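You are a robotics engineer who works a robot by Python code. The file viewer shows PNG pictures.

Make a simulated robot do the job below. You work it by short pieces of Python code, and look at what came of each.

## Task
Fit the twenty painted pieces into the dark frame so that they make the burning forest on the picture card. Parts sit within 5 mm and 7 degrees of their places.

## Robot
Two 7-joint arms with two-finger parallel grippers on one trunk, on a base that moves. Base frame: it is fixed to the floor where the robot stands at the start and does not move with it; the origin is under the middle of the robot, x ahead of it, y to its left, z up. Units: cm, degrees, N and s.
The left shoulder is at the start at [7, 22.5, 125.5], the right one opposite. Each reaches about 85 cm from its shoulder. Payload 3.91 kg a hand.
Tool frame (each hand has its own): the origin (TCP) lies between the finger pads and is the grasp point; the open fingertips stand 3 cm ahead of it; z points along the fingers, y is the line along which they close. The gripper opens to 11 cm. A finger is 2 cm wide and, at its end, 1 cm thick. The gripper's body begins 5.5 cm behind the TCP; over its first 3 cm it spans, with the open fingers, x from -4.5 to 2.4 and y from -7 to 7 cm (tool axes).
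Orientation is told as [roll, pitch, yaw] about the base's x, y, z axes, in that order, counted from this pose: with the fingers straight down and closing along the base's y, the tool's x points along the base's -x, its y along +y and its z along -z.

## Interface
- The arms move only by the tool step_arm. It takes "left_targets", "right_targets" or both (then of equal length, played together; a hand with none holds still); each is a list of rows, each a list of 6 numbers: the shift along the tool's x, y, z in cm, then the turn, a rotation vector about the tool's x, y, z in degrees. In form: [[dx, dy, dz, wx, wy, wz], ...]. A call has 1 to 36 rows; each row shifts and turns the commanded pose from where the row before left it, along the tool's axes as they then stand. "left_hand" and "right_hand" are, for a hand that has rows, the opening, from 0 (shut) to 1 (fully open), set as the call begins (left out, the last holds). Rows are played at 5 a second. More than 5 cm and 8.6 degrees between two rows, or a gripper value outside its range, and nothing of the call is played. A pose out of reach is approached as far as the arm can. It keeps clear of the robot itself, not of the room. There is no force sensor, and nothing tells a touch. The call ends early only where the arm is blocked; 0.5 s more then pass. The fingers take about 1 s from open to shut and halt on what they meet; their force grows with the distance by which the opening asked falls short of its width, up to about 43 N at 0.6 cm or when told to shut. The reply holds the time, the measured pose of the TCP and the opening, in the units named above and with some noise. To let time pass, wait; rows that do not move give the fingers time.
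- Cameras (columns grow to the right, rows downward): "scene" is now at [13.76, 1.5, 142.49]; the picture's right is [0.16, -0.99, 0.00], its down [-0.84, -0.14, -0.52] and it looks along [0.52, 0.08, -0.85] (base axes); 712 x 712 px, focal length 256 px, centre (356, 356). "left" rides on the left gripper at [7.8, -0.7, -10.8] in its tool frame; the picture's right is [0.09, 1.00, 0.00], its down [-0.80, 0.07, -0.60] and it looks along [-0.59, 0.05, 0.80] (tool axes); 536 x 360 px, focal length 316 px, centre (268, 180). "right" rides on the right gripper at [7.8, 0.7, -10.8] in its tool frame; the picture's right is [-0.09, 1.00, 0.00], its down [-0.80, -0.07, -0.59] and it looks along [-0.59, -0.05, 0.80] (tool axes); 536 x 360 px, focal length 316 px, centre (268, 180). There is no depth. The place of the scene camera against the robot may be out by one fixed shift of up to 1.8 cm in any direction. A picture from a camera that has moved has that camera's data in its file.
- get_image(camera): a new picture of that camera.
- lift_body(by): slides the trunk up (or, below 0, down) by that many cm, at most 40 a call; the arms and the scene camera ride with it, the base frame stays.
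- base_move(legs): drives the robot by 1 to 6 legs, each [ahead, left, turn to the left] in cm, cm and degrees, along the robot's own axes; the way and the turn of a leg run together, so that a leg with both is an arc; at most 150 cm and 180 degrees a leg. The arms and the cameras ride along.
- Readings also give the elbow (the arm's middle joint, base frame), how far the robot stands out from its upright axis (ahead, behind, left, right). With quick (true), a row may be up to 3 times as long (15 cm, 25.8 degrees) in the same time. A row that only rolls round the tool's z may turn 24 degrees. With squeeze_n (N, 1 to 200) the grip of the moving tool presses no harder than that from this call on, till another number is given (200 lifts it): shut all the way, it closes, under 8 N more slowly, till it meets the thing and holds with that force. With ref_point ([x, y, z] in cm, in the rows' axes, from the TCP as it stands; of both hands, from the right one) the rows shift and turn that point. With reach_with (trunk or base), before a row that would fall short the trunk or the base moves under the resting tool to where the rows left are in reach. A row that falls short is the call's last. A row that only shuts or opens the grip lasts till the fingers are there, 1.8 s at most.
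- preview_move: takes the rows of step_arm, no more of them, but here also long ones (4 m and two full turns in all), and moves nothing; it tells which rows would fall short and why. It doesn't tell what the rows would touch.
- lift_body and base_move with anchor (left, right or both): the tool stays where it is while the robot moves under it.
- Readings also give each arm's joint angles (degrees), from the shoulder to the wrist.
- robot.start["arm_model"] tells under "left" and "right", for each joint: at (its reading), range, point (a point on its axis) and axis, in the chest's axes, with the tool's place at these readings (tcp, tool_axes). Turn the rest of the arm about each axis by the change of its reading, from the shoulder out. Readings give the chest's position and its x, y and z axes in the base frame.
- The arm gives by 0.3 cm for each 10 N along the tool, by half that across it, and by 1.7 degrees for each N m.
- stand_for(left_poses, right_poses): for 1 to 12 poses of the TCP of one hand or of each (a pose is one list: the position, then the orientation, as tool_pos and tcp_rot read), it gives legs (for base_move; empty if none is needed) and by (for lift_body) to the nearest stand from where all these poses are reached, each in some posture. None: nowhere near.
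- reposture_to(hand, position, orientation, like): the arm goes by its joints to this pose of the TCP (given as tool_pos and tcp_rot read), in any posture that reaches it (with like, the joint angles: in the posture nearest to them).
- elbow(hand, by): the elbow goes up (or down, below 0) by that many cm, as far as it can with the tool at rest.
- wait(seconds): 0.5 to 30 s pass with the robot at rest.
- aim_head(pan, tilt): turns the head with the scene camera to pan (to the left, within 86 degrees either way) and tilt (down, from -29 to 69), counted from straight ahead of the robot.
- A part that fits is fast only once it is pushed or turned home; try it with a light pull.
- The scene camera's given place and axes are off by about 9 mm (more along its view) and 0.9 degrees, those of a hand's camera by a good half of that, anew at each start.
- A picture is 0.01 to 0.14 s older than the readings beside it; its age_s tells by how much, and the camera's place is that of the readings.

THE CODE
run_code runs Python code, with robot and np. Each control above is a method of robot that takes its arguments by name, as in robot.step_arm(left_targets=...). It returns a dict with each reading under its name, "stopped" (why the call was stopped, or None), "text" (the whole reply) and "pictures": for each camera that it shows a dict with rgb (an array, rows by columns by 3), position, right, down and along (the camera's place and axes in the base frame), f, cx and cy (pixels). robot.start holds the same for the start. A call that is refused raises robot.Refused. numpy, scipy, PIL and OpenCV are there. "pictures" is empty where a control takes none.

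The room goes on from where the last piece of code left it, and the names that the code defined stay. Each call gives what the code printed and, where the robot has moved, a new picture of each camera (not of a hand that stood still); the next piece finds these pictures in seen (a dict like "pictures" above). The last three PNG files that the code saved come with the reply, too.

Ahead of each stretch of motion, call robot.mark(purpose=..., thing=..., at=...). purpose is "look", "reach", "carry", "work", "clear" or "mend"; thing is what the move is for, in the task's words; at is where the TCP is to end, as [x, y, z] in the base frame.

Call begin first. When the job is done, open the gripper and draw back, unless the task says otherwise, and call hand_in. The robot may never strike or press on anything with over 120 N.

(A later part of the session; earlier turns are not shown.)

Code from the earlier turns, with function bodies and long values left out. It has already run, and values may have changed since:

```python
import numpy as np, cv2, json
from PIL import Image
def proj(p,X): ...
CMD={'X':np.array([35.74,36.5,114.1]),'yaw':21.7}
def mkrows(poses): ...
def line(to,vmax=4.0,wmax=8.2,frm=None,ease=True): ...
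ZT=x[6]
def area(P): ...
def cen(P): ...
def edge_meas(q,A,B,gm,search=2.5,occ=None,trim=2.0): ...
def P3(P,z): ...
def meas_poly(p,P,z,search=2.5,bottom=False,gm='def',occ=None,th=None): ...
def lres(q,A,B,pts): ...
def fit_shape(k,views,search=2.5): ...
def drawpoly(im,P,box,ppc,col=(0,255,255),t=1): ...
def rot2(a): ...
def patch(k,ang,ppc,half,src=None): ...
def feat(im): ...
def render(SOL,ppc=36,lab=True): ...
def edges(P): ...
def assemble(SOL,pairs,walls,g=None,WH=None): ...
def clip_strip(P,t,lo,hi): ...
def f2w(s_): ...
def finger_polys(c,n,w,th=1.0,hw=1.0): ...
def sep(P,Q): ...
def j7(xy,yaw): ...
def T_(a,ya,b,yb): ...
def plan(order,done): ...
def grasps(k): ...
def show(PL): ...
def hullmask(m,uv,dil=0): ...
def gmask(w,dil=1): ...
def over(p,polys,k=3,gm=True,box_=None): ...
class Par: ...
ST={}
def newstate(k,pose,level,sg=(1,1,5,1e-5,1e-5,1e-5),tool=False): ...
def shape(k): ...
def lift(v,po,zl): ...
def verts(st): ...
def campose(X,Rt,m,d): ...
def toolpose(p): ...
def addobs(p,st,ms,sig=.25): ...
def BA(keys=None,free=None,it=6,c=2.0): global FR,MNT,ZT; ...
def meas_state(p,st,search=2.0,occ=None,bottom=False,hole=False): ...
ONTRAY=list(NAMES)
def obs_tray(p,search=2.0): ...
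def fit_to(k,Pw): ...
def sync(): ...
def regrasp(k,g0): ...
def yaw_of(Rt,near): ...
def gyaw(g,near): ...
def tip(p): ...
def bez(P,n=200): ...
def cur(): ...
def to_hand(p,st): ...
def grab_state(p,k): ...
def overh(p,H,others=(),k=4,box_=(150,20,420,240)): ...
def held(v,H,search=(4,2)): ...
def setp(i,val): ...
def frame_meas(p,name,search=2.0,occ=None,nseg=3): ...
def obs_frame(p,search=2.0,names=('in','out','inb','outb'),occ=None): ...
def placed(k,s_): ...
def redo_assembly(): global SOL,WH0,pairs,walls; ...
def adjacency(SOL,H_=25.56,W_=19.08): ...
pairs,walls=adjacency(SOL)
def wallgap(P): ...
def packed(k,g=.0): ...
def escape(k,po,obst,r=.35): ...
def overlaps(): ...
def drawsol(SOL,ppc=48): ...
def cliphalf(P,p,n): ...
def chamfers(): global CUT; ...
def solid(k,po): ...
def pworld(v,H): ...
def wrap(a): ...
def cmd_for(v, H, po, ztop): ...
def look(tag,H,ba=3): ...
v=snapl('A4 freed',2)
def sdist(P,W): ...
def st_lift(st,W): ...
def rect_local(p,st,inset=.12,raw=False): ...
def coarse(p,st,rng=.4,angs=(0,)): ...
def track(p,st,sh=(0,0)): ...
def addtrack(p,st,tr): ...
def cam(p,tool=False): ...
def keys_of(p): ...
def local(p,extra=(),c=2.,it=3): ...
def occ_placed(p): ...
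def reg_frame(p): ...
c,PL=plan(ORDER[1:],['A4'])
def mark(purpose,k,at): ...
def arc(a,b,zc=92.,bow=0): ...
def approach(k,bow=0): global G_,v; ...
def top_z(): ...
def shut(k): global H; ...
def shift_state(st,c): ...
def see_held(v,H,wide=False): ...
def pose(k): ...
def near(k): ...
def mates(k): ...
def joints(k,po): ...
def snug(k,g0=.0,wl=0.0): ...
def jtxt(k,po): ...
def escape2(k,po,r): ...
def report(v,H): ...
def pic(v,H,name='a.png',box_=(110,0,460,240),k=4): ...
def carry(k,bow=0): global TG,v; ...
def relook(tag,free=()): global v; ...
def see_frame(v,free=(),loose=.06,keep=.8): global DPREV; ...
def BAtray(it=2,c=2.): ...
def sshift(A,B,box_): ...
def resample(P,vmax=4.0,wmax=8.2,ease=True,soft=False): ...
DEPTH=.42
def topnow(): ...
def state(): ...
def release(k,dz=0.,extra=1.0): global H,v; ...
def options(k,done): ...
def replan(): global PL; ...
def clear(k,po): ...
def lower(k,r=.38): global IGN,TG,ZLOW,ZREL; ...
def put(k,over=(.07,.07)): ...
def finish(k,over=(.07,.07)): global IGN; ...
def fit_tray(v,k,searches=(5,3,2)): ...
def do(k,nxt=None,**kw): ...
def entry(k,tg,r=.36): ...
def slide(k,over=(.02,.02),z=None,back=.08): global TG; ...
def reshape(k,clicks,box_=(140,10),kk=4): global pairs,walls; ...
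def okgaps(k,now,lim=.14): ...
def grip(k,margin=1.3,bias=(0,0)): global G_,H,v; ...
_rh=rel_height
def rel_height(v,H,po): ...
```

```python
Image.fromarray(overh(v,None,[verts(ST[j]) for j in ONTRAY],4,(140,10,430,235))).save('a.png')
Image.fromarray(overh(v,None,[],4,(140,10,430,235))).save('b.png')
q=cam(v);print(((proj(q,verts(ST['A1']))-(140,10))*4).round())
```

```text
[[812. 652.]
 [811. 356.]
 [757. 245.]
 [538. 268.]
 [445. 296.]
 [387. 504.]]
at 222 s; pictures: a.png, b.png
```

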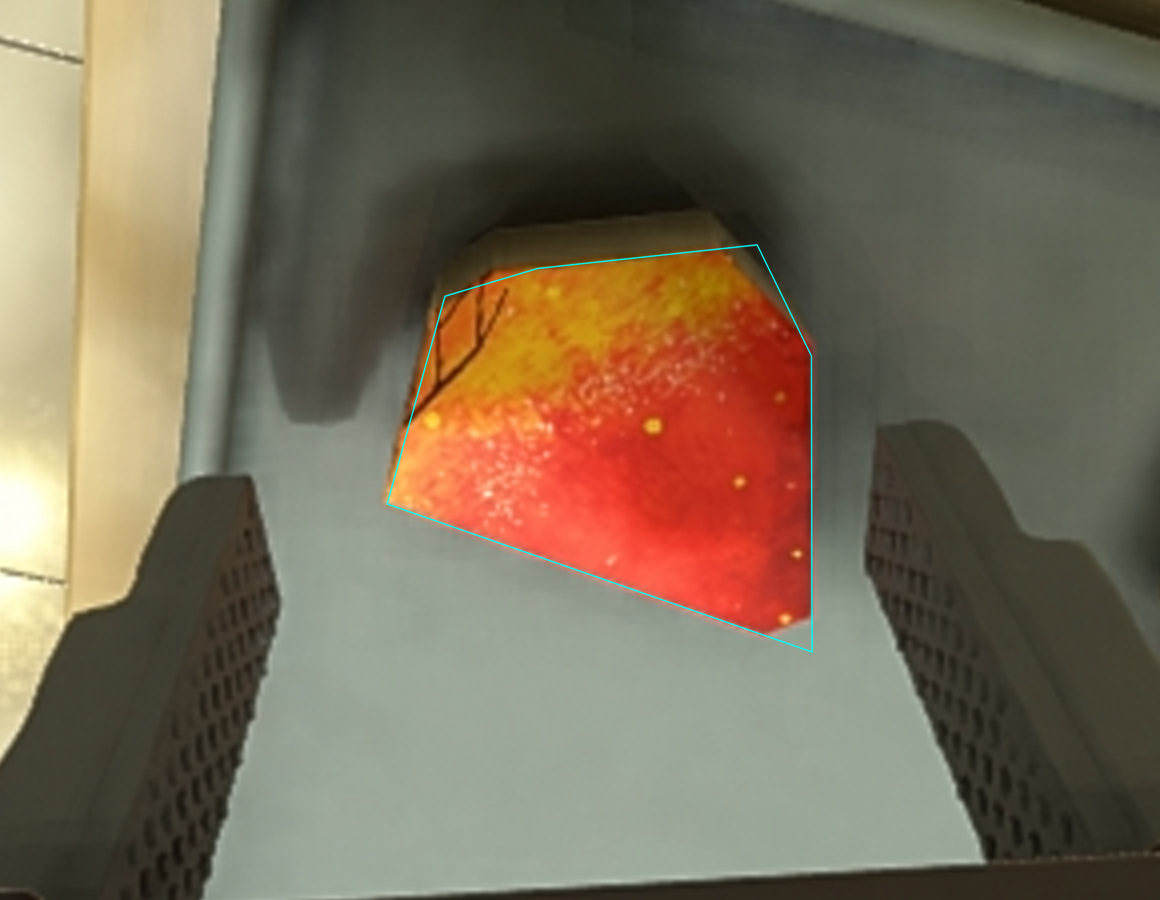

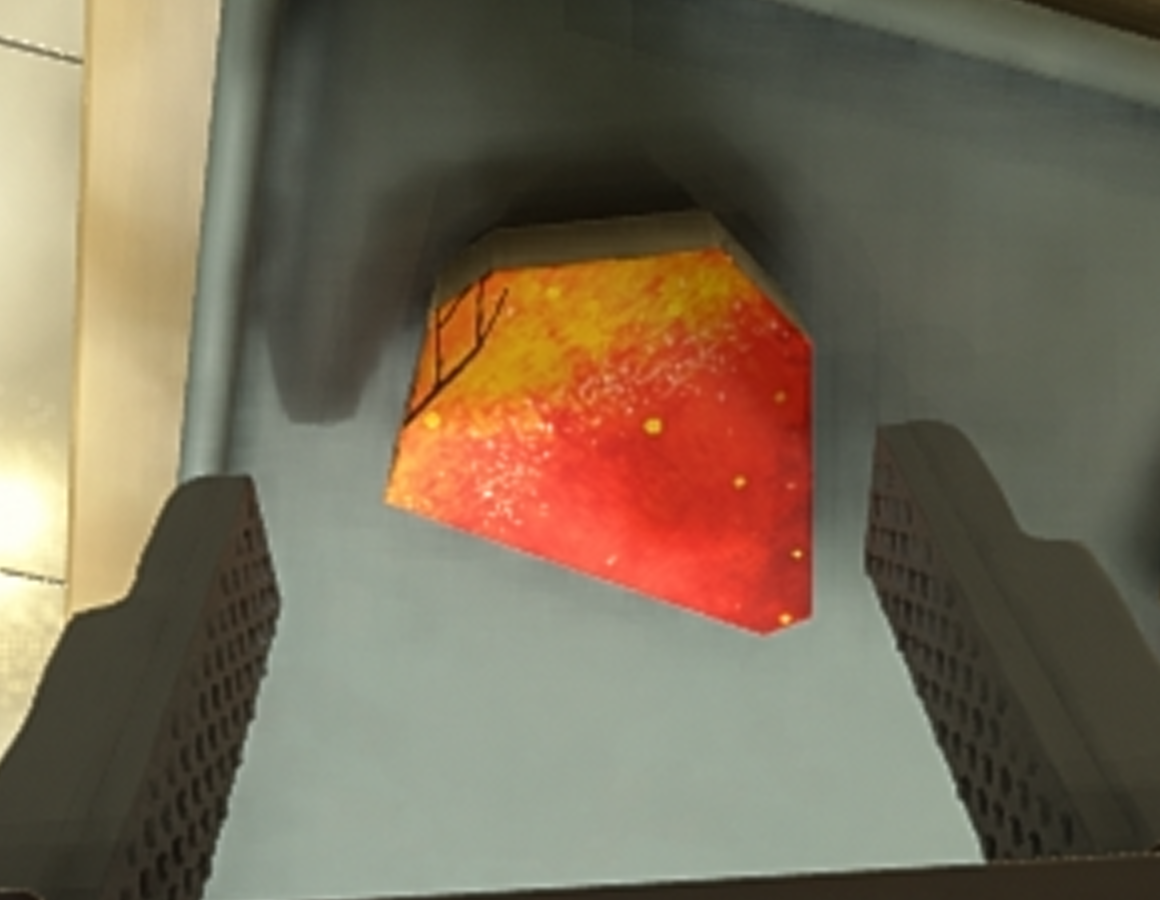

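```python
old_pairs=list(pairs)
reshape('A1',[(811,618),(812,343),(727,251),(490,273),(437,303),(386,504),(765,632)])
print([p for p in pairs if 'A1' in p],[p for p in old_pairs if 'A1' in p],len(pairs),len(old_pairs))
g=regrasp('A1',PL['A1']['g']);print(g)
want=np.r_[g['c'],ZT+3-DEPTH,gyaw(g,CMD['yaw'])];to=want+cur()-tip(v);print(want,to,tip(v))
print(robot.preview_move(right_targets=mkrows(list(line(to,.9))))['text'])
print(jtxt('A1',packed('A1')))
```

```text
A1 [(0, [0.01, -0.0]), (1, [0.02, -0.05]), (2, [0.02, 0.07]), (3, [-0.29, 0.0]), (5, [-0.02, 0.04]), (6, [-0.02, 0.0])]
unmatched C1 2 0.64
unmatched C5 4 1.5
unmatched E 4 0.56
(array([25.48, 19.07]), np.float64(0.0100562470045485))
[('A1', 0, 'A3', 1), ('A1', 1, 'B2', 4), ('A1', 2, 'C1', 0), ('A1', 3, 'C3', 4), ('A1', 4, 'D4', 4), ('A1', 5, 'C5', 3), ('A1', 6, 'B5', 3)] [('A1', 0, 'A3', 1), ('A1', 1, 'B2', 4), ('A1', 2, 'C1', 0), ('A1', 3, 'C3', 4), ('A1', 4, 'D4', 4), ('A1', 5, 'C5', 3)] 36 35
{'e': 0, 'c': array([64.61, 53.45]), 'n': array([ 0.4 , -0.92]), 'w': np.float64(5.957858244125525), 'al': 0, 'mg': np.float64(0.7464317281337145), 'off': np.float64(-0.09225849057693836), 'kind': 'v', 'far': 5, 'cost': np.float64(0.028022670315259224)}
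[  64.61   53.45   84.74 -156.34] [  64.52   53.21   84.83 -156.16] [  64.67   53.91   87.12 -159.63]
every row is in reach
A3 [-0.11 -0.17] B2 [-0.09 -0.05] C1 [-0.12 -0.08] C3 [-0.13 -0.18]
at 222 s; pictures: scene, a.png
```

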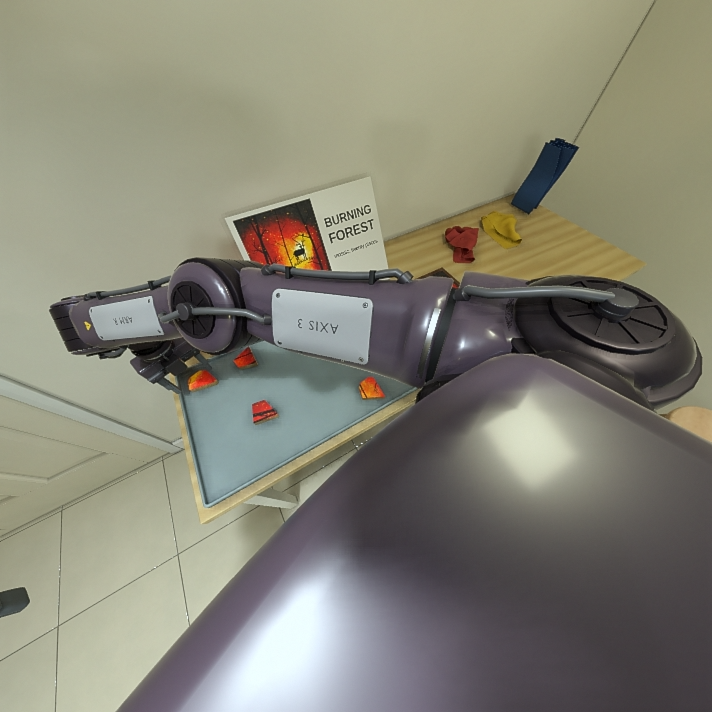

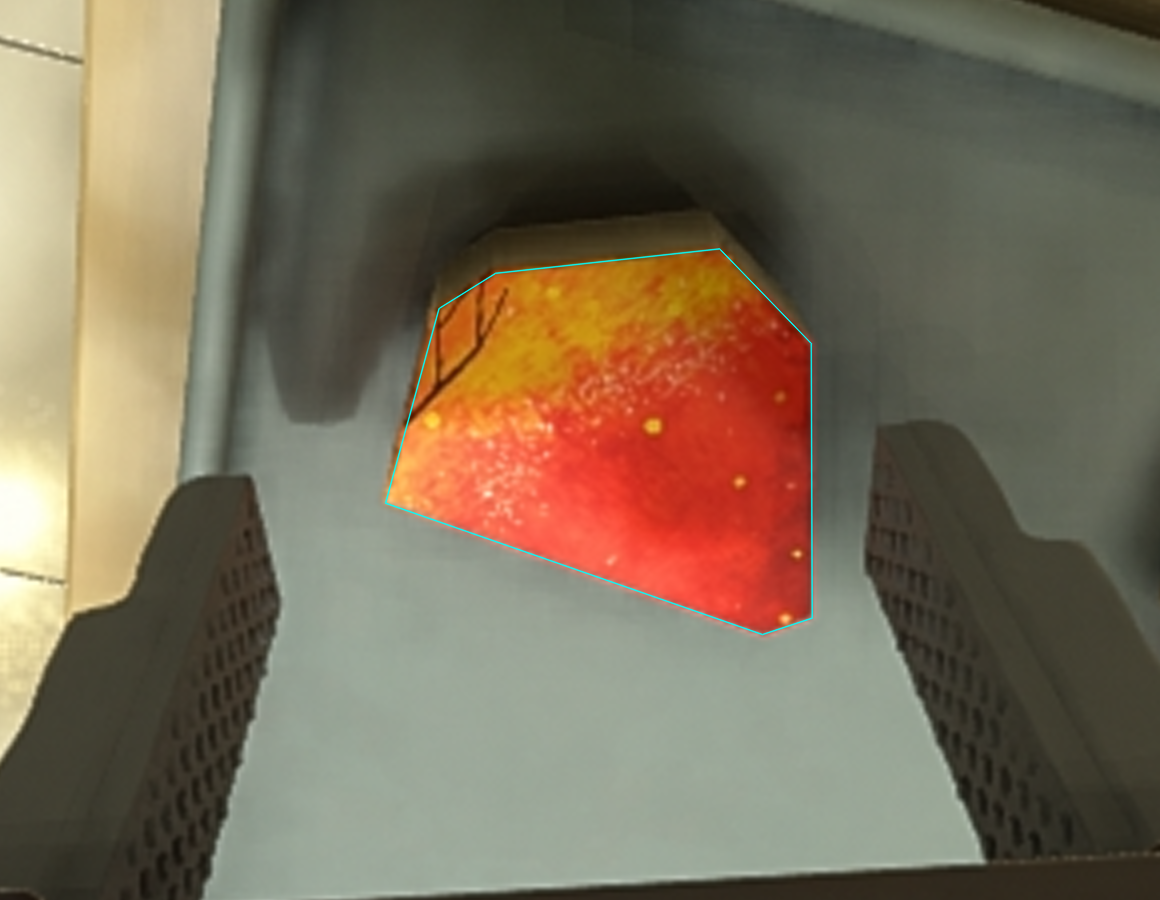

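```python
grip('A1',margin=1.1);carry('A1')
```

```text
t 225.2 pos [64.43, 53.07, 84.5] rot [-0.2, -0.1, -156.4] err [-0.09 -0.14 -0.33] w 7.04 q [82.4, -16.3, -143.2, 23.0, -55.7, 41.4, -35.5] chest z 125.48
A1 match 0.87 edges 6 worst 0.34 d [0.18 0.08 0.09 0.04 0.01 0.04] grip error [-0.01 -0.29 -0.15 -0.03]
t 227.1 pos [64.33, 53.3, 84.64] rot [-0.2, -0.2, -156.2] err [-0.19  0.09 -0.19] w 5.89 q [82.3, -16.5, -143.6, 22.7, -55.6, 41.8, -35.5] chest z 125.48
width 5.89 expected 5.96
target [ 49.14 -21.23  -5.96] packed [ 49.36 -21.31  -6.63] entry clear 0.3 A3 [-0.   -0.01] B2 [0.13 0.19] C1 [0.06 0.11] C3 [-0.02 -0.08]
t 233.0 pos [48.27, -20.81, 87.61] rot [-0.1, -0.1, -162.5] err [-0.09 -0.03 -0.18] w 5.89 q [78.3, 110.7, -106.0, 86.5, -63.3, 5.7, -109.2] chest z 125.54
   in hand (np.float32(0.85268503), np.float64(0.08333333333333333), np.float64(-0.20833333333333334), np.float64(0.0))
   seen {'B2': (43, 0.09), 'C1': (12, 0.1), 'C3': (16, 0.06), 'A3': (20, 0.08)} moved {} frame [0.2 0.1 0.3 0.4 0.2 0.1 0.  0.1 0. ] d [-0.04 -0.01 -0.03  0.07 -0.19 -0.05]
   A1 above [ 48.57 -21.16  -6.23] top 85.10..85.14 tips 84.58 clear 0.23 | A3 [0.26 0.23] B2 [0.65 0.71] C1 [0.61 0.65] C3 [0.35 0.29] | hand [ -0.22   0.43 156.32  -2.46  -0.23   0.04]
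at 233 s; pictures: scene, right, a.png
```

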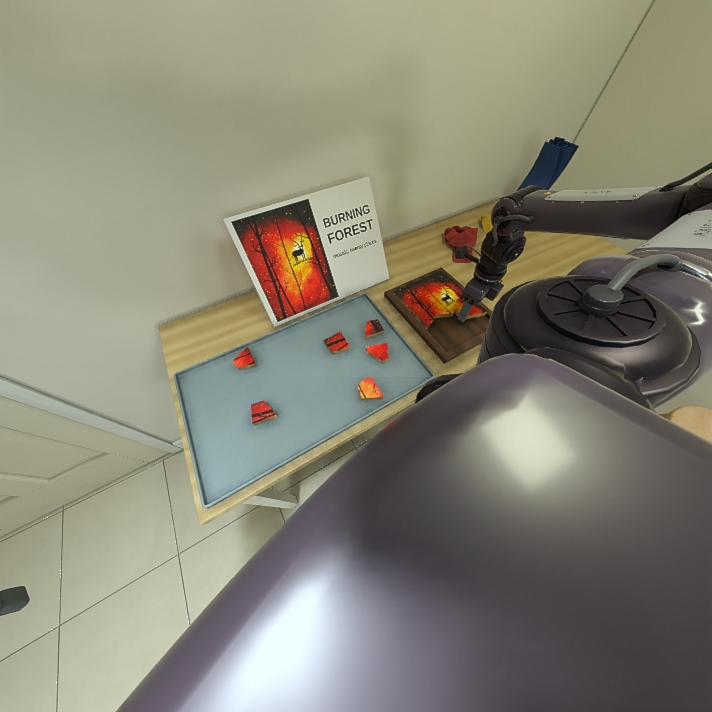

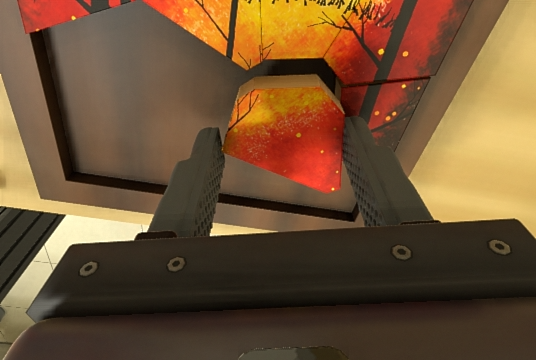

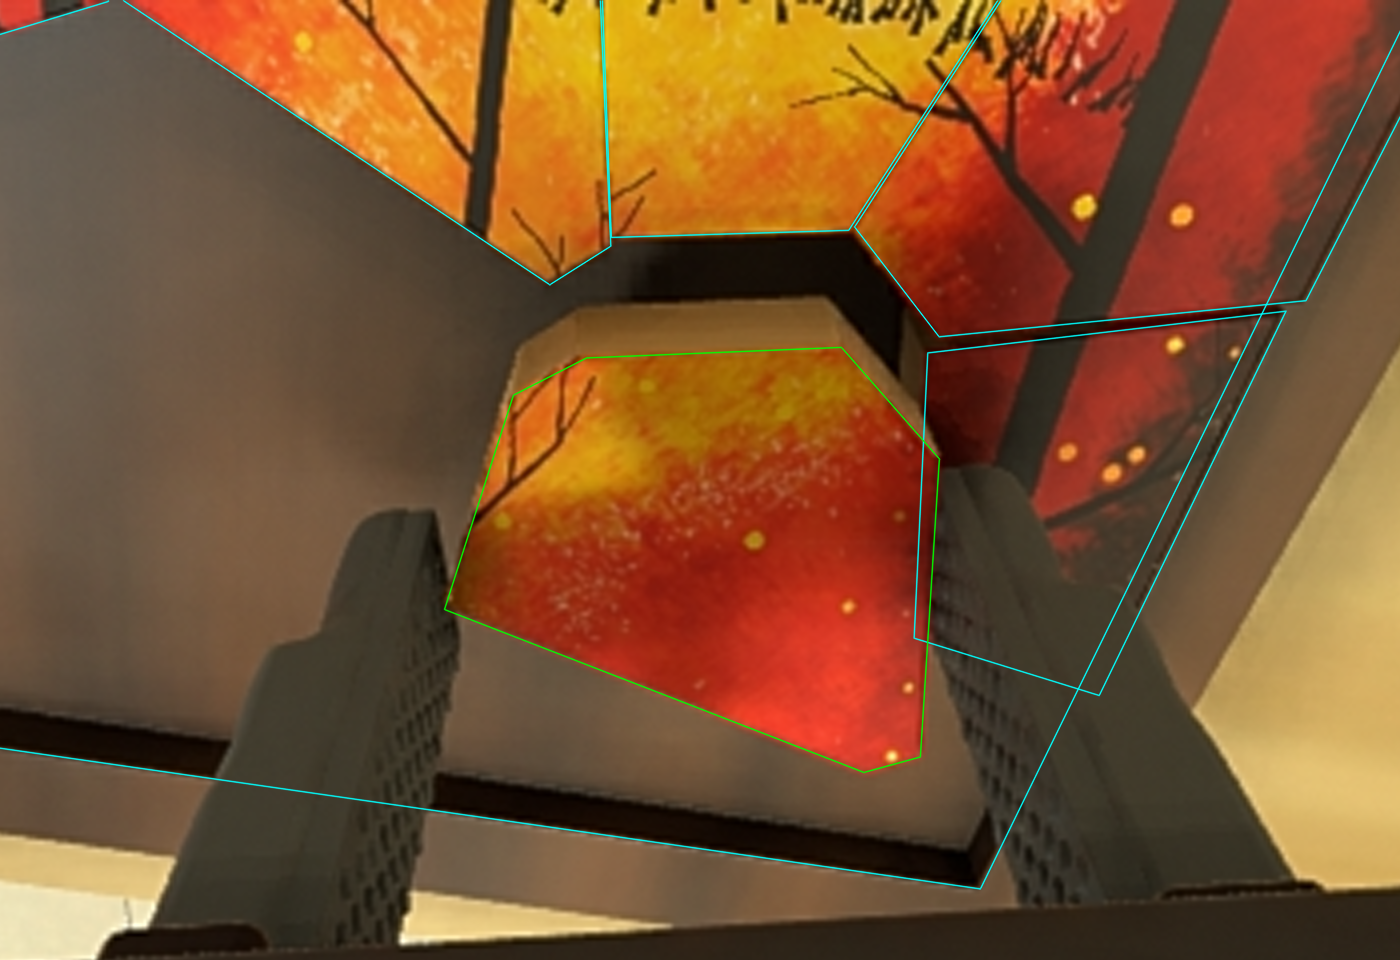

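```python
ok=put('A1');state();print(ok)
```

```text
lower by [-0.05  0.09 -1.36  0.22] entry clear 0.3 aim [ 48.52 -21.06  -6.01] z 83.76 83.76
t 234.0 pos [48.24, -20.82, 86.29] rot [-0.1, -0.2, -162.0] err [-0.08 -0.13 -0.14] w 5.89 q [77.7, 109.4, -108.2, 85.5, -60.6, 6.4, -109.2] chest z 125.54
   seen {'B2': (44, 0.07), 'C1': (18, 0.11), 'C3': (16, 0.05), 'A3': (19, 0.06)} moved {} frame [0.2 0.2 0.4 0.1 0.  0.  0.1 0.1] d [ 0.   -0.01  0.03  0.09 -0.1  -0.09]
   A1 low [ 48.58 -21.17  -5.76] top 83.85..83.87 tips 83.32 clear 0.22 | A3 [0.22 0.23] B2 [0.64 0.71] C1 [0.6  0.65] C3 [0.36 0.3 ] | hand [ -0.22   0.43 156.33  -2.46  -0.23   0.04]
slide by [ 0.76 -0.15 -0.09 -0.3 ] extra [ 0.2 -0.1]
t 235.6 pos [48.94, -20.91, 86.2] rot [-0.2, -0.2, -162.6] err [-0.1  -0.11 -0.14] w 5.89 q [77.6, 108.3, -108.1, 84.2, -60.8, 6.8, -108.6] chest z 125.54
   seen {'B2': (50, 0.06), 'C1': (18, 0.09), 'C3': (27, 0.06), 'A5': (16, 0.15), 'A3': (11, 0.08)} moved {'C3': [0.04, 0.04, -0.0], 'A3': [0.02, -0.09, -0.19]} frame [0.2 0.2 0.4 0.1 0.1 0.  0.1] d [-0.13  0.02  0.07  0.05 -0.05 -0.07]
   A1 slid [ 49.14 -21.23  -6.35] top 83.80..83.82 tips 83.27 clear -0.01 | A3 [0.11 0.09] B2 [0.14 0.19] C1 [0.06 0.1 ] C3 [ 0.05 -0.02] | hand [ -0.22   0.43 156.32  -2.45  -0.21   0.06]
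t 236.8 pos [48.69, -20.79, 86.38] rot [-0.2, -0.3, -162.6] err [-0.35  0.01  0.04] w 6.86 q [77.6, 108.3, -108.1, 84.3, -60.8, 6.7, -108.6] chest z 125.54
   seen {'B2': (45, 0.09), 'C1': (18, 0.04), 'C3': (20, 0.05), 'A5': (13, 0.1), 'A3': (8, 0.03)} moved {} frame [0.1 0.2 0.3 0.1 0.2 0.1 0.1] d [ 0.06 -0.06 -0.11  0.05 -0.05 -0.08]
   A1 laid [ 49.1  -21.17  -6.23] match 0.82 shift on release [-0.04  0.06  0.11] dz,tilt [-0.01 -0.11  0.1 ] | A3 [0.18 0.18] B2 [0.21 0.27] C1 [0.09 0.13] C3 [ 0.04 -0.02]
B2 vs packed [-0.04 -0.04 -0.36] E [0.02 0.  ] C1 [0.02 0.04] A1 [0.27 0.21] A3 [0.2  0.13] right [-0.04 -0.06]
C1 vs packed [-0.11  0.01 -0.33] C3 [0.08 0.05] A1 [0.13 0.09] B1 [0.   0.04] B2 [0.04 0.02]
C3 vs packed [-0.1   0.08 -0.12] D3 [0.02 0.05] A1 [-0.01  0.05] A5 [0.03 0.03] C1 [0.05 0.08]
A5 vs packed [-0.15  0.11  0.01] D5 [0.14 0.13] C3 [0.03 0.03] left [0.33 0.34]
A3 vs packed [-0.21 -0.02  0.47] B2 [0.13 0.2 ] A1 [0.18 0.18] right [-0.03  0.02]
A1 vs packed [-0.26  0.15  0.39] A3 [0.18 0.18] B2 [0.21 0.27] C1 [0.09 0.13] C3 [ 0.04 -0.02]
True
at 237 s; pictures: scene, right, b.png, a.png
```

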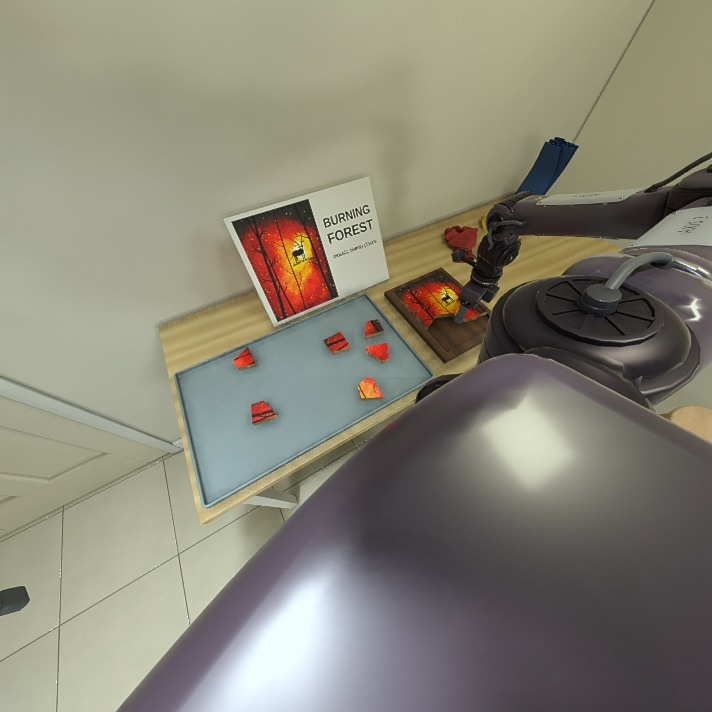

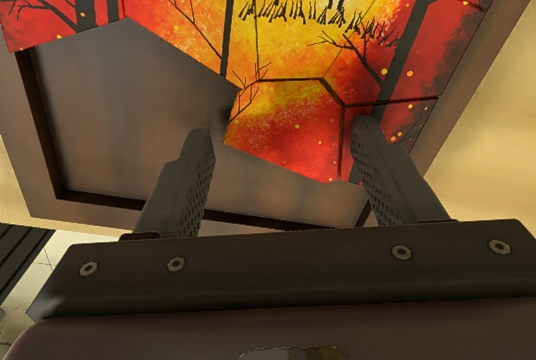

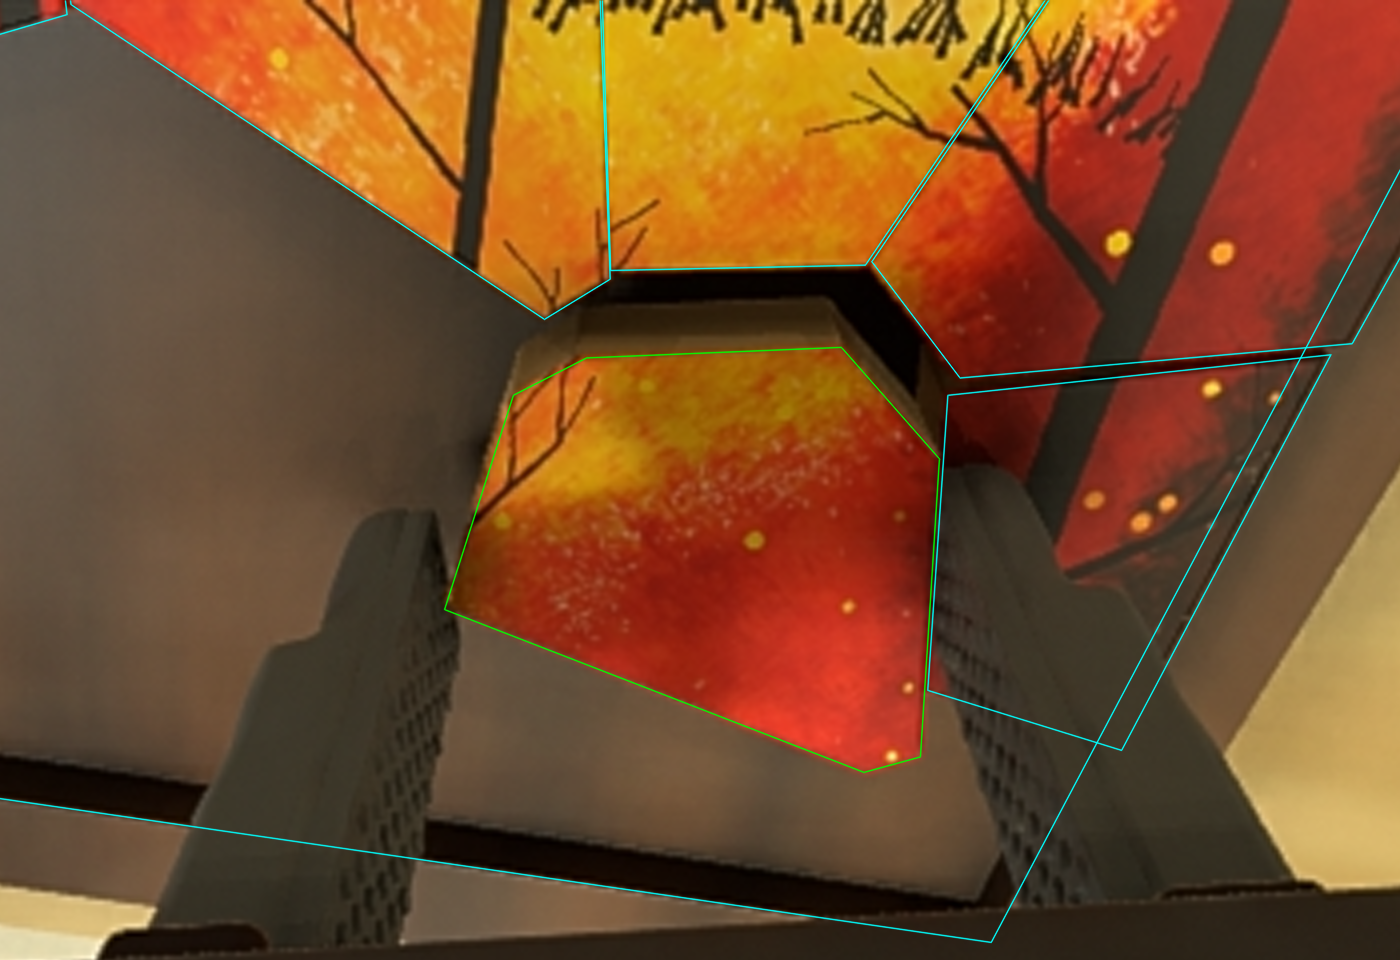

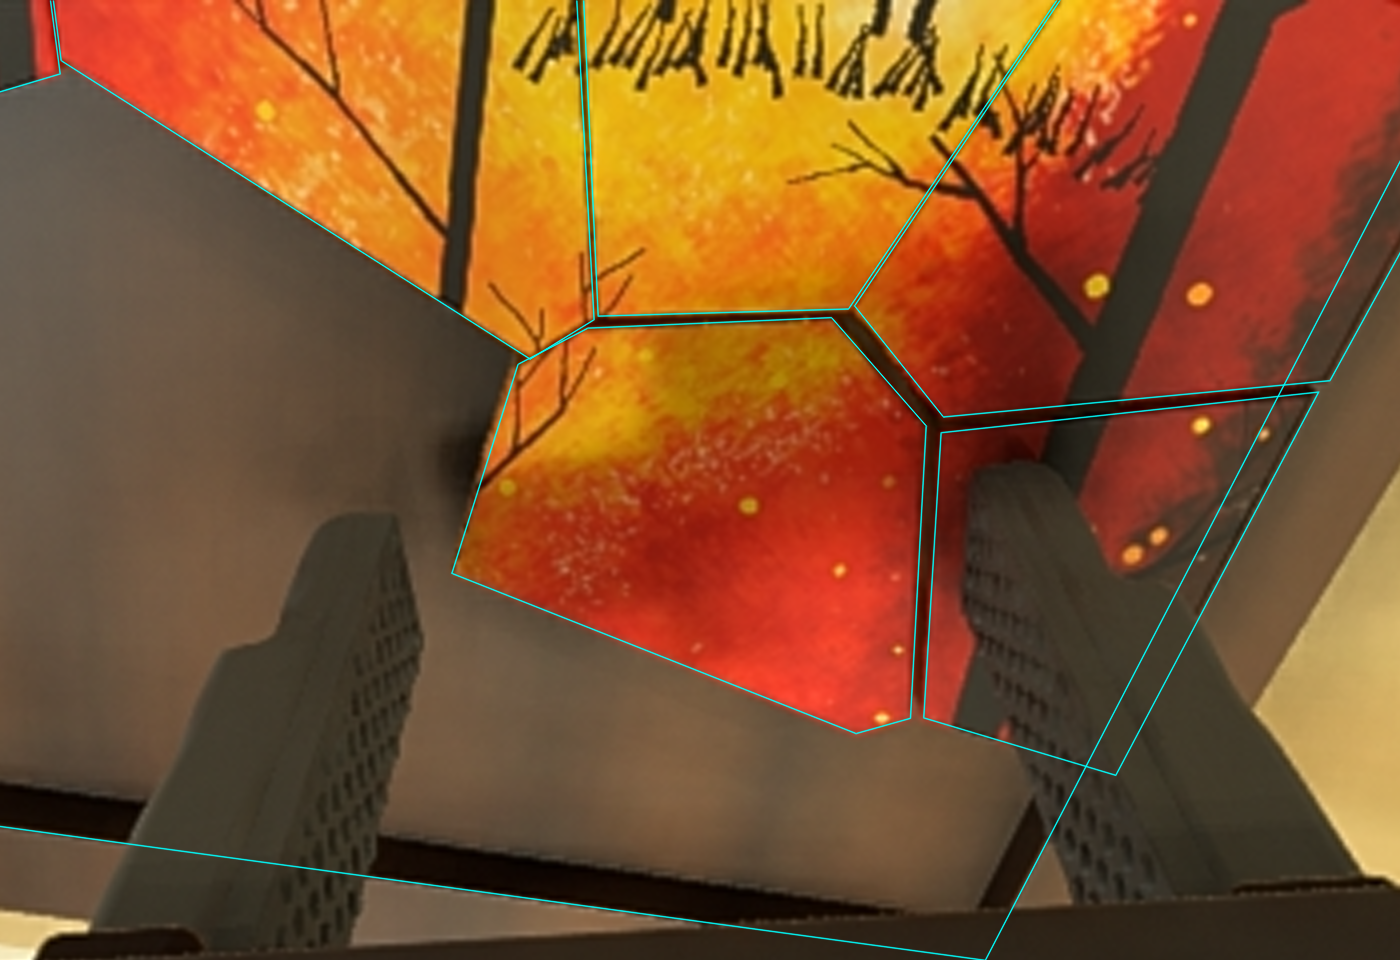

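```python
replan();show(PL);approach('D4')
```

```text
D4 e0 v3 w 5.68 al 0 off 0.04 yaw -115 -> -291 DROP clear 4.5
C2 e2 e0 w 4.92 al 2 off -0.01 yaw -278 -> -179 DROP clear 9.0
B5 e4 v1 w 5.39 al 0 off 0.60 yaw -214 -> -205 free clear 3.6
C5 e0 v3 w 5.69 al 0 off 0.05 yaw -156 -> -152 DROP clear 6.5
A2 e2 v1 w 5.79 al 0 off -0.29 yaw -241 -> -333 DROP clear 9.0
B4 e4 e2 w 5.58 al 5 off 0.03 yaw -355 -> -268 DROP clear 9.0
t 240.6 pos [41.94, 15.67, 87.24] rot [0.0, 0.1, -114.9] err [-0.31 -0.04  0.02] w 7.28 q [75.2, 81.2, -104.6, 133.1, -69.1, -21.4, -85.1] chest z 125.48
D4 edges 5 of 5 worst 0.35 d [ 0.04  0.08 -0.04  0.05 -0.02 -0.05]
at 241 s; pictures: scene, right, a.png
```

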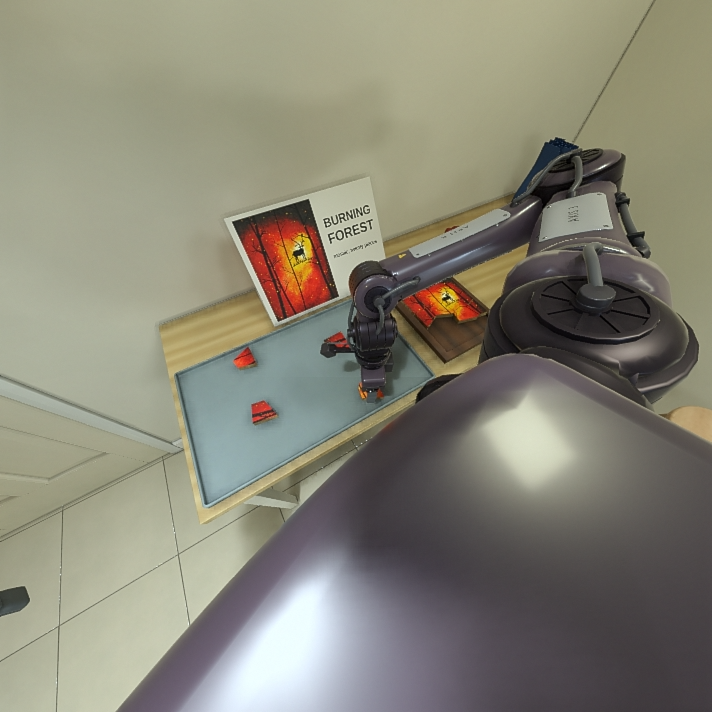

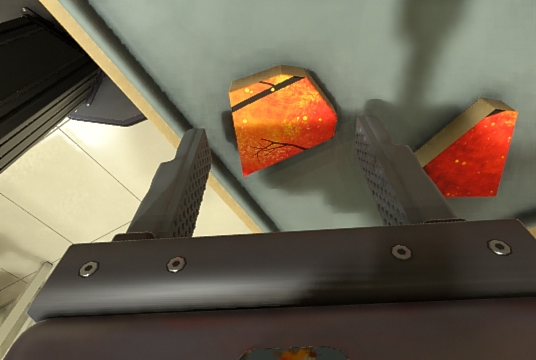

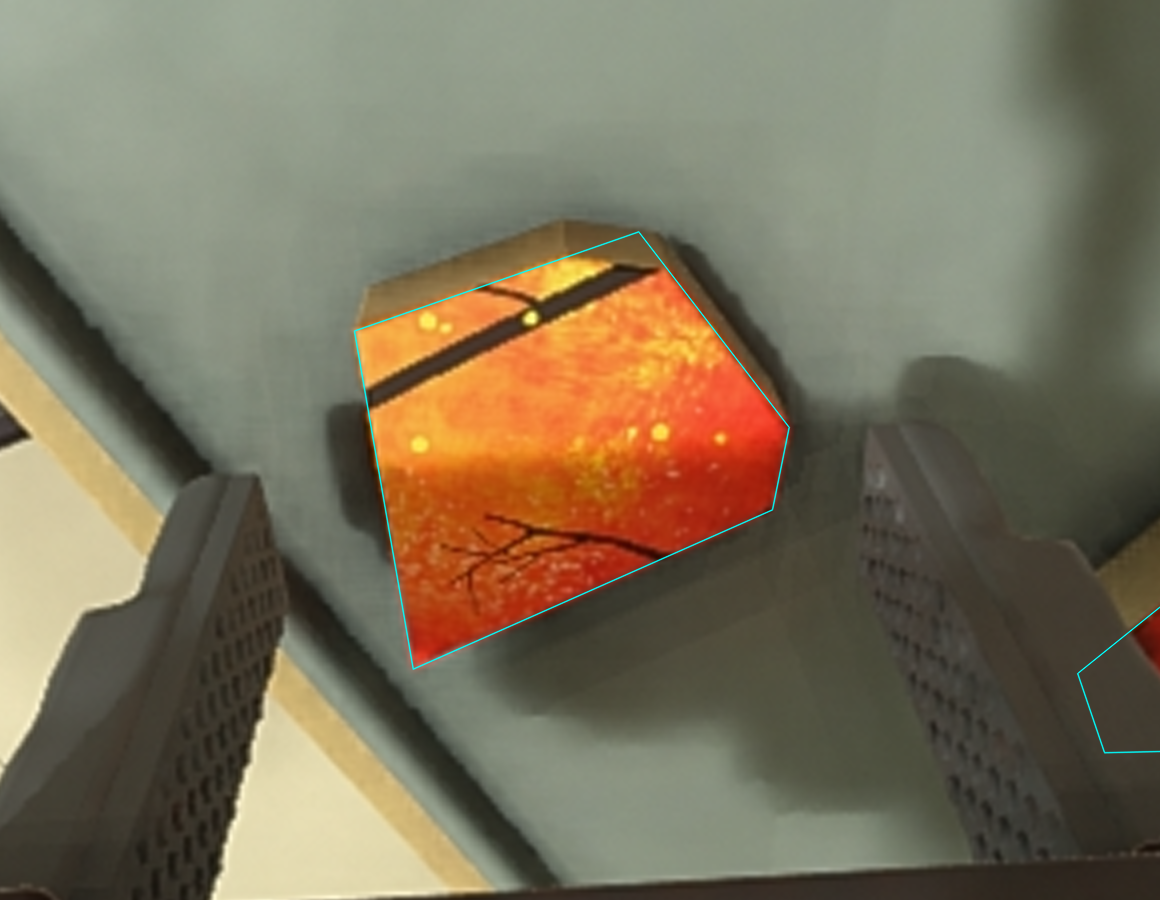

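```python
q=cam(v);U=((proj(q,verts(ST['D4']))-(140,10))*4).round();print(U)
j=int(np.argmin(np.linalg.norm(U-(638,232),axis=1)))
new=[tuple(u) for u in U]
# which neighbour comes first
prev=U[j-1]
ins=[(664,268),(566,256)] if prev[0]>700 else [(566,256),(664,268)]
new[j:j+1]=ins;print(new)
reshape('D4',new)
print([p for p in pairs if 'D4' in p])
replan();show(PL);print(regrasp('D4',PL['D4']['g']))
print(jtxt('D4',packed('D4')))
```

```text
[[354. 331.]
 [413. 669.]
 [772. 510.]
 [789. 427.]
 [639. 232.]]
[(np.float64(354.0), np.float64(331.0)), (np.float64(413.0), np.float64(669.0)), (np.float64(772.0), np.float64(510.0)), (np.float64(789.0), np.float64(427.0)), (664, 268), (566, 256)]
D4 [(0, [0.01, -0.01]), (1, [-0.01, 0.01]), (2, [0.0, 0.01]), (3, [-0.01, 0.02]), (4, [-0.03, -0.03]), (5, [0.03, -0.01])]
unmatched C1 2 0.64
unmatched E 4 0.56
(array([25.48, 19.07]), np.float64(0.016288610615728782))
[('A1', 4, 'D4', 5), ('A2', 3, 'D4', 3), ('B4', 1, 'D4', 2), ('C2', 0, 'D4', 1), ('C3', 3, 'D4', 0), ('C5', 4, 'D4', 4)]
D4 e0 v3 w 5.69 al 0 off 0.00 yaw -114 -> -291 DROP clear 4.5
C2 e2 e0 w 4.92 al 2 off -0.01 yaw -278 -> -179 DROP clear 9.0
B5 e4 v1 w 5.39 al 0 off 0.60 yaw -214 -> -205 free clear 3.6
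C5 e0 v3 w 5.70 al 0 off 0.01 yaw -156 -> -152 DROP clear 6.5
A2 e2 v1 w 5.79 al 0 off -0.29 yaw -241 -> -333 DROP clear 9.0
B4 e4 e2 w 5.58 al 5 off 0.03 yaw -355 -> -268 DROP clear 9.0
{'e': 0, 'c': array([42.14, 15.47]), 'n': array([-0.91,  0.41]), 'w': np.float64(5.686818470142788), 'al': 0, 'mg': np.float64(0.7990725614712844), 'off': np.float64(0.002595591355085247), 'kind': 'v', 'far': 3, 'cost': np.float64(0.00013223745383744958)}
A1 [-0.13 -0.08] C3 [-0.16 -0.08]
at 241 s; pictures: a.png
```

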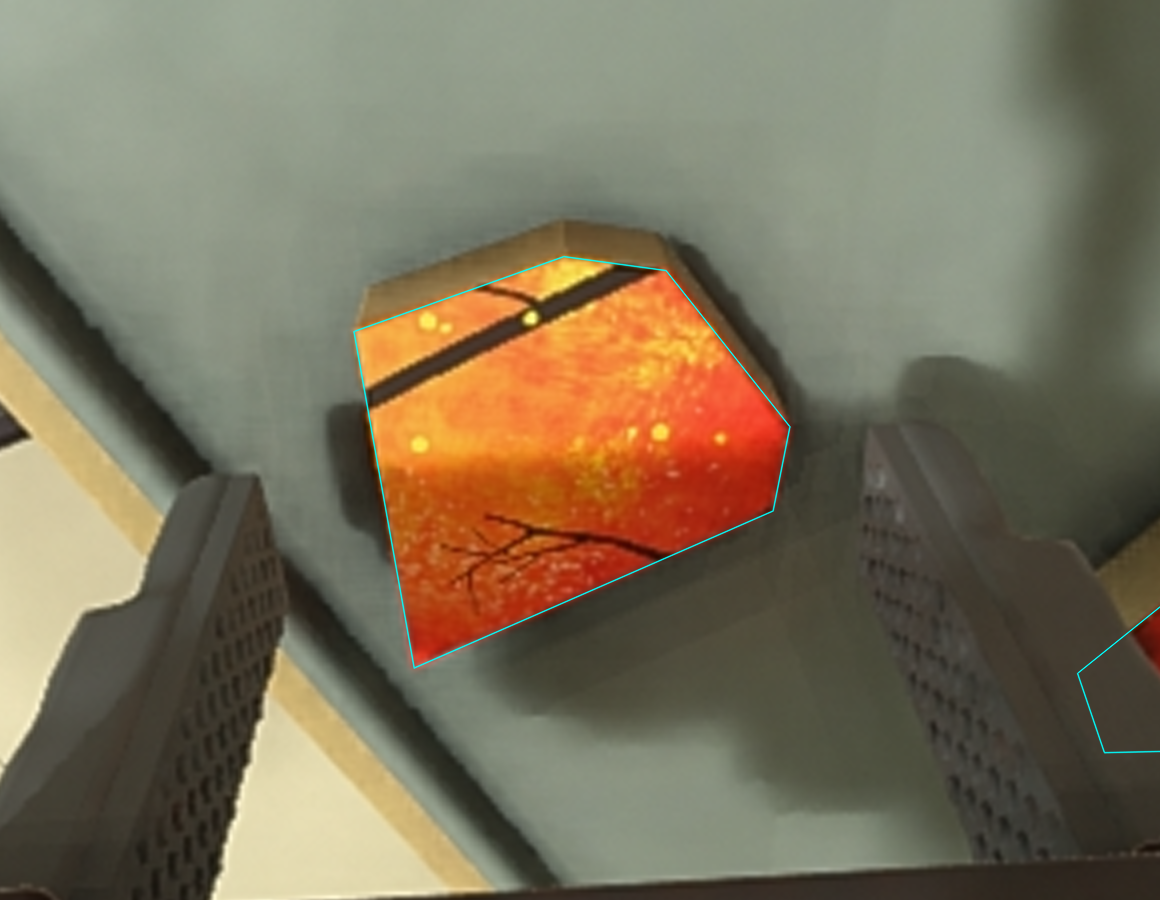

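```python
grip('D4');carry('D4')
```

```text
t 241.9 pos [42.28, 15.45, 84.76] rot [-0.1, 0.0, -114.3] err [-0.13  0.03  0.01] w 6.97 q [72.1, 80.1, -106.3, 129.6, -64.3, -23.4, -89.3] chest z 125.48
D4 match 0.96 edges 6 worst 0.16 d [-0.06 -0.08  0.04  0.02 -0.02 -0.13] grip error [ 0.08 -0.09  0.06 -0.08]
t 243.7 pos [42.33, 15.42, 84.71] rot [-0.4, -0.2, -114.3] err [-0.08 -0.   -0.04] w 5.6 q [72.1, 79.9, -106.1, 129.2, -64.6, -22.9, -89.4] chest z 125.49
width 5.6 expected 5.69
target [  49.39  -15.55 -177.14] packed [  49.49  -15.68 -176.49] entry clear 0.25 A1 [-0.    0.01] C3 [-0.    0.02]
t 250.1 pos [48.08, -14.92, 87.85] rot [0.2, -0.1, 68.4] err [-0.33 -0.11 -0.15] w 5.6 q [81.9, 112.2, -106.7, 97.8, -65.6, 0.0, 28.5] chest z 125.5
   in hand (np.float32(0.9597472), np.float64(0.08333333333333333), np.float64(-0.041666666666666664), np.float64(0.0))
   seen {'D2': (25, 0.06), 'C4': (42, 0.08), 'B1': (44, 0.05), 'D3': (50, 0.06), 'B2': (22, 0.08), 'C1': (40, 0.06), 'C3': (26, 0.05), 'A5': (22, 0.05), 'A1': (35, 0.13)} moved {'C4': [0.01, -0.03, -0.09], 'B2': [0.0, 0.04, 0.11]} frame [0.6 0.3 0.5 0.1 0.6 0.  0.1] d [-0.17 -0.05 -0.06  0.14 -0.13 -0.08]
   D4 above [  48.36  -15.19 -177.17] top 85.14..85.19 tips 84.79 clear 0.21 | A1 [0.2  0.21] C3 [1.1 1.1] | hand [ -0.06  -0.51 114.5   -2.62   0.1    0.22]
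at 250 s; pictures: scene, right, a.png
```

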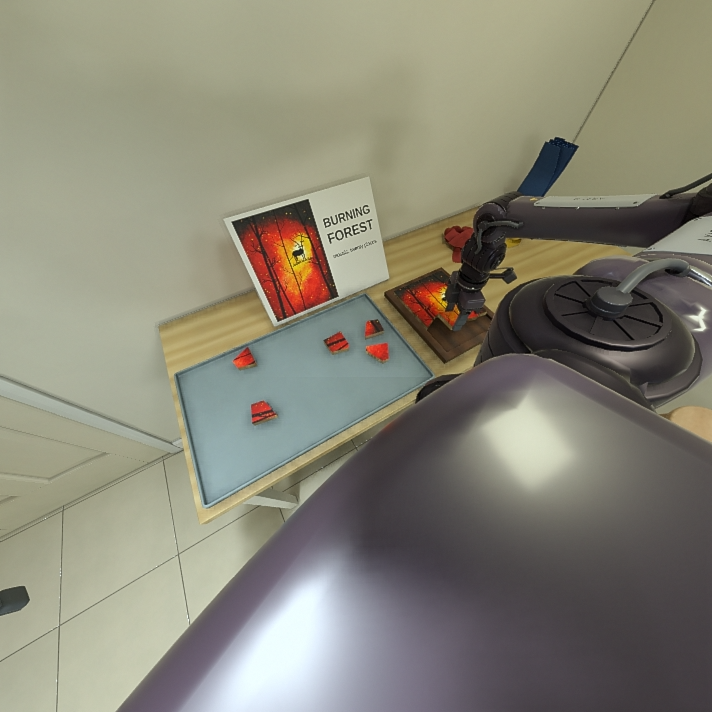

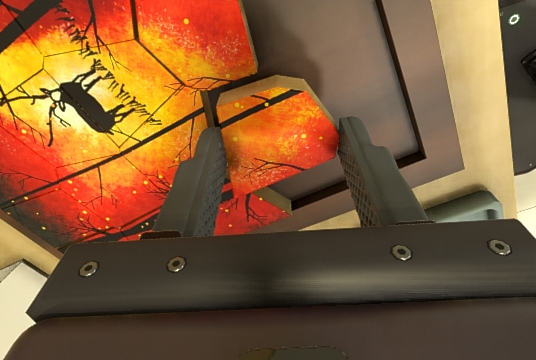

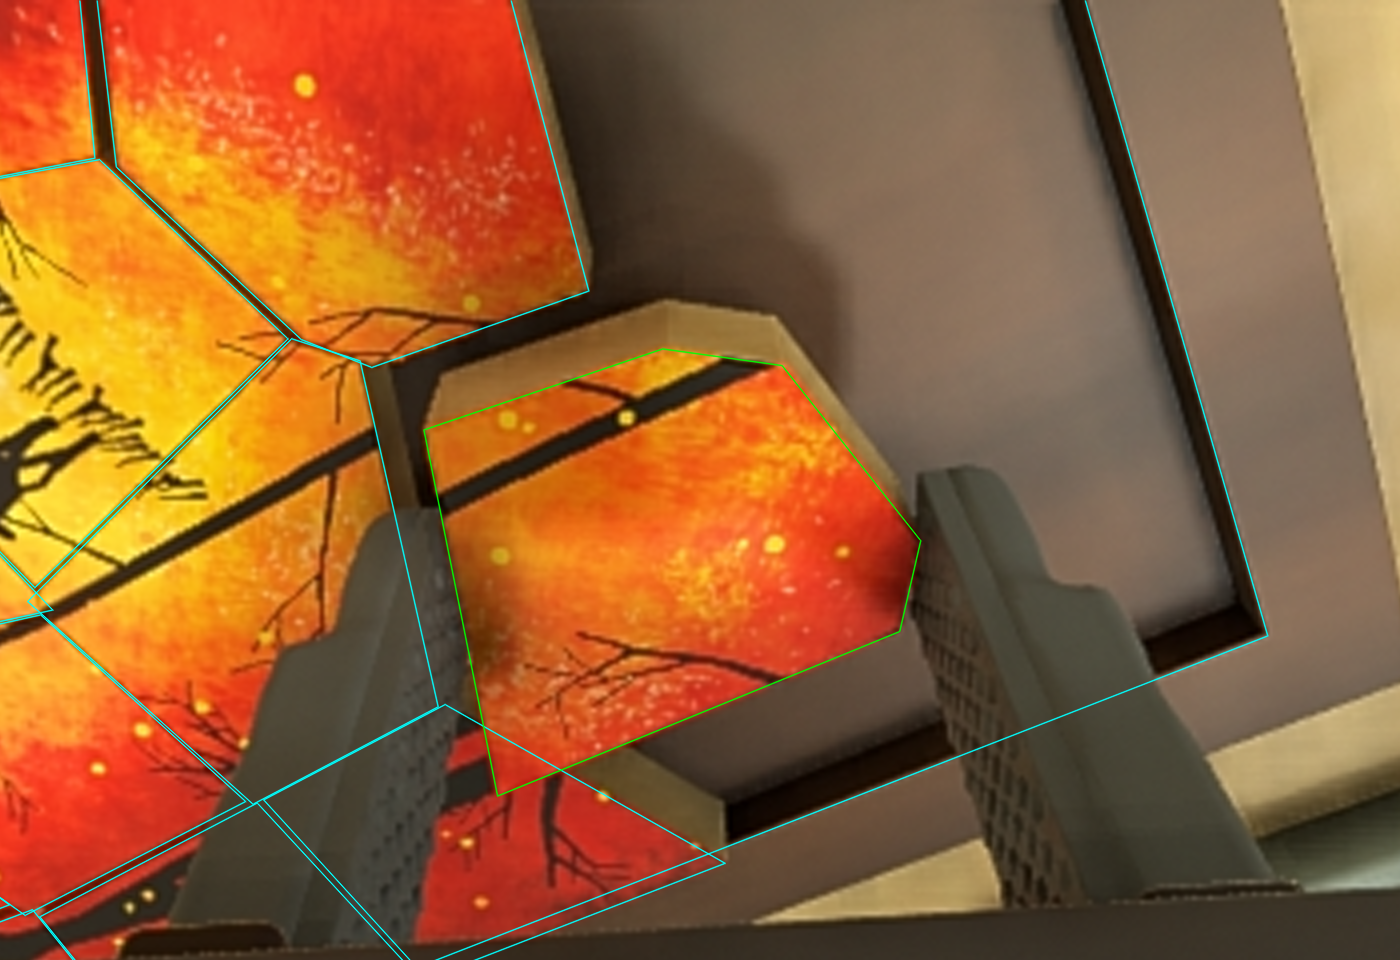

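```python
ok=put('D4',over=(.08,.1));state();print(ok)
```

```text
lower by [ 0.48 -0.02 -1.57  0.1 ] entry clear 0.25 aim [  48.84  -15.21 -177.08] z 83.59 83.59
t 252.1 pos [48.64, -14.98, 86.42] rot [0.2, -0.1, 68.4] err [-0.25 -0.15 -0.01] w 5.6 q [81.2, 109.9, -109.0, 95.7, -62.6, 0.5, 28.8] chest z 125.5
   seen {'D2': (19, 0.12), 'C4': (34, 0.06), 'B1': (40, 0.05), 'D3': (48, 0.06), 'B2': (22, 0.1), 'C1': (41, 0.05), 'C3': (25, 0.06), 'A5': (17, 0.07), 'A1': (39, 0.12)} moved {} frame [0.2 0.1 0.4 0.1 0.3 0.1 0.1] d [-0.17  0.01 -0.12  0.17 -0.07 -0.15]
   D4 low [  48.92  -15.2  -177.25] top 83.65..83.71 tips 83.30 clear 0.20 | A1 [0.26 0.26] C3 [0.58 0.59] | hand [ -0.06  -0.51 114.5   -2.62   0.11   0.21]
slide by [ 0.56 -0.52 -0.08  0.14] extra [ 0.08 -0.21]
t 253.5 pos [49.11, -15.47, 86.26] rot [0.2, -0.1, 68.4] err [-0.3  -0.16 -0.09] w 5.6 q [81.0, 108.9, -109.0, 93.9, -62.4, 1.3, 28.2] chest z 125.5
   seen {'D2': (27, 0.07), 'C4': (28, 0.07), 'B1': (46, 0.04), 'D3': (35, 0.05), 'B2': (27, 0.11), 'C1': (42, 0.04), 'C3': (13, 0.04), 'A5': (15, 0.04), 'A1': (38, 0.11)} moved {'A5': [0.05, 0.03, 0.37], 'A1': [0.01, -0.16, -0.9]} frame [0.  0.1 0.4 0.1 0.2 0.3 0.1] d [-0.17  0.05 -0.04  0.13 -0.05 -0.16]
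   D4 slid [  49.39  -15.65 -177.26] top 83.56..83.62 tips 83.22 clear -0.03 | A1 [0.01 0.06] C3 [-0.01 -0.03] | hand [ -0.06  -0.51 114.5   -2.63   0.11   0.23]
t 254.7 pos [49.22, -15.48, 86.4] rot [0.3, -0.1, 68.4] err [-0.19 -0.17  0.05] w 6.62 q [81.0, 108.8, -108.9, 93.8, -62.5, 1.3, 28.2] chest z 125.5
   seen {'D2': (25, 0.07), 'C4': (28, 0.06), 'B1': (42, 0.05), 'D3': (24, 0.06), 'B2': (27, 0.1), 'C1': (38, 0.05), 'C3': (13, 0.07), 'A5': (19, 0.05), 'A1': (35, 0.1)} moved {} frame [0.  0.2 0.5 0.1 0.1 0.3 0.1] d [-0.21  0.03 -0.17  0.08 -0.06 -0.18]
   D4 laid [  49.32  -15.62 -177.16] match 0.96 shift on release [-0.07  0.03  0.1 ] dz,tilt [-0.03 -0.09  0.11] | A1 [0.03 0.08] C3 [0.09 0.05]
C1 vs packed [-0.08  0.05 -0.27] C3 [ 0.07 -0.01] A1 [0.14 0.14] B1 [-0.02  0.05] B2 [0.02 0.02]
C3 vs packed [-0.07  0.1   0.38] D3 [0.01 0.09] D4 [0.05 0.09] A1 [0.06 0.14] A5 [0.03 0.04] C1 [-0.01  0.08]
A5 vs packed [-0.08  0.14  0.47] D5 [0.04 0.07] C3 [0.04 0.03] left [0.28 0.34]
A3 vs packed [-0.21 -0.    0.56] B2 [0.14 0.22] A1 [0.01 0.08] right [-0.02  0.04]
A1 vs packed [-0.22  0.02 -0.47] A3 [0.08 0.01] B2 [0.08 0.12] C1 [0.14 0.14] C3 [0.14 0.05] D4 [0.08 0.02]
D4 vs packed [-0.16  0.06 -0.67] A1 [0.03 0.08] C3 [0.09 0.05]
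True
at 255 s; pictures: scene, right, b.png, a.png
```

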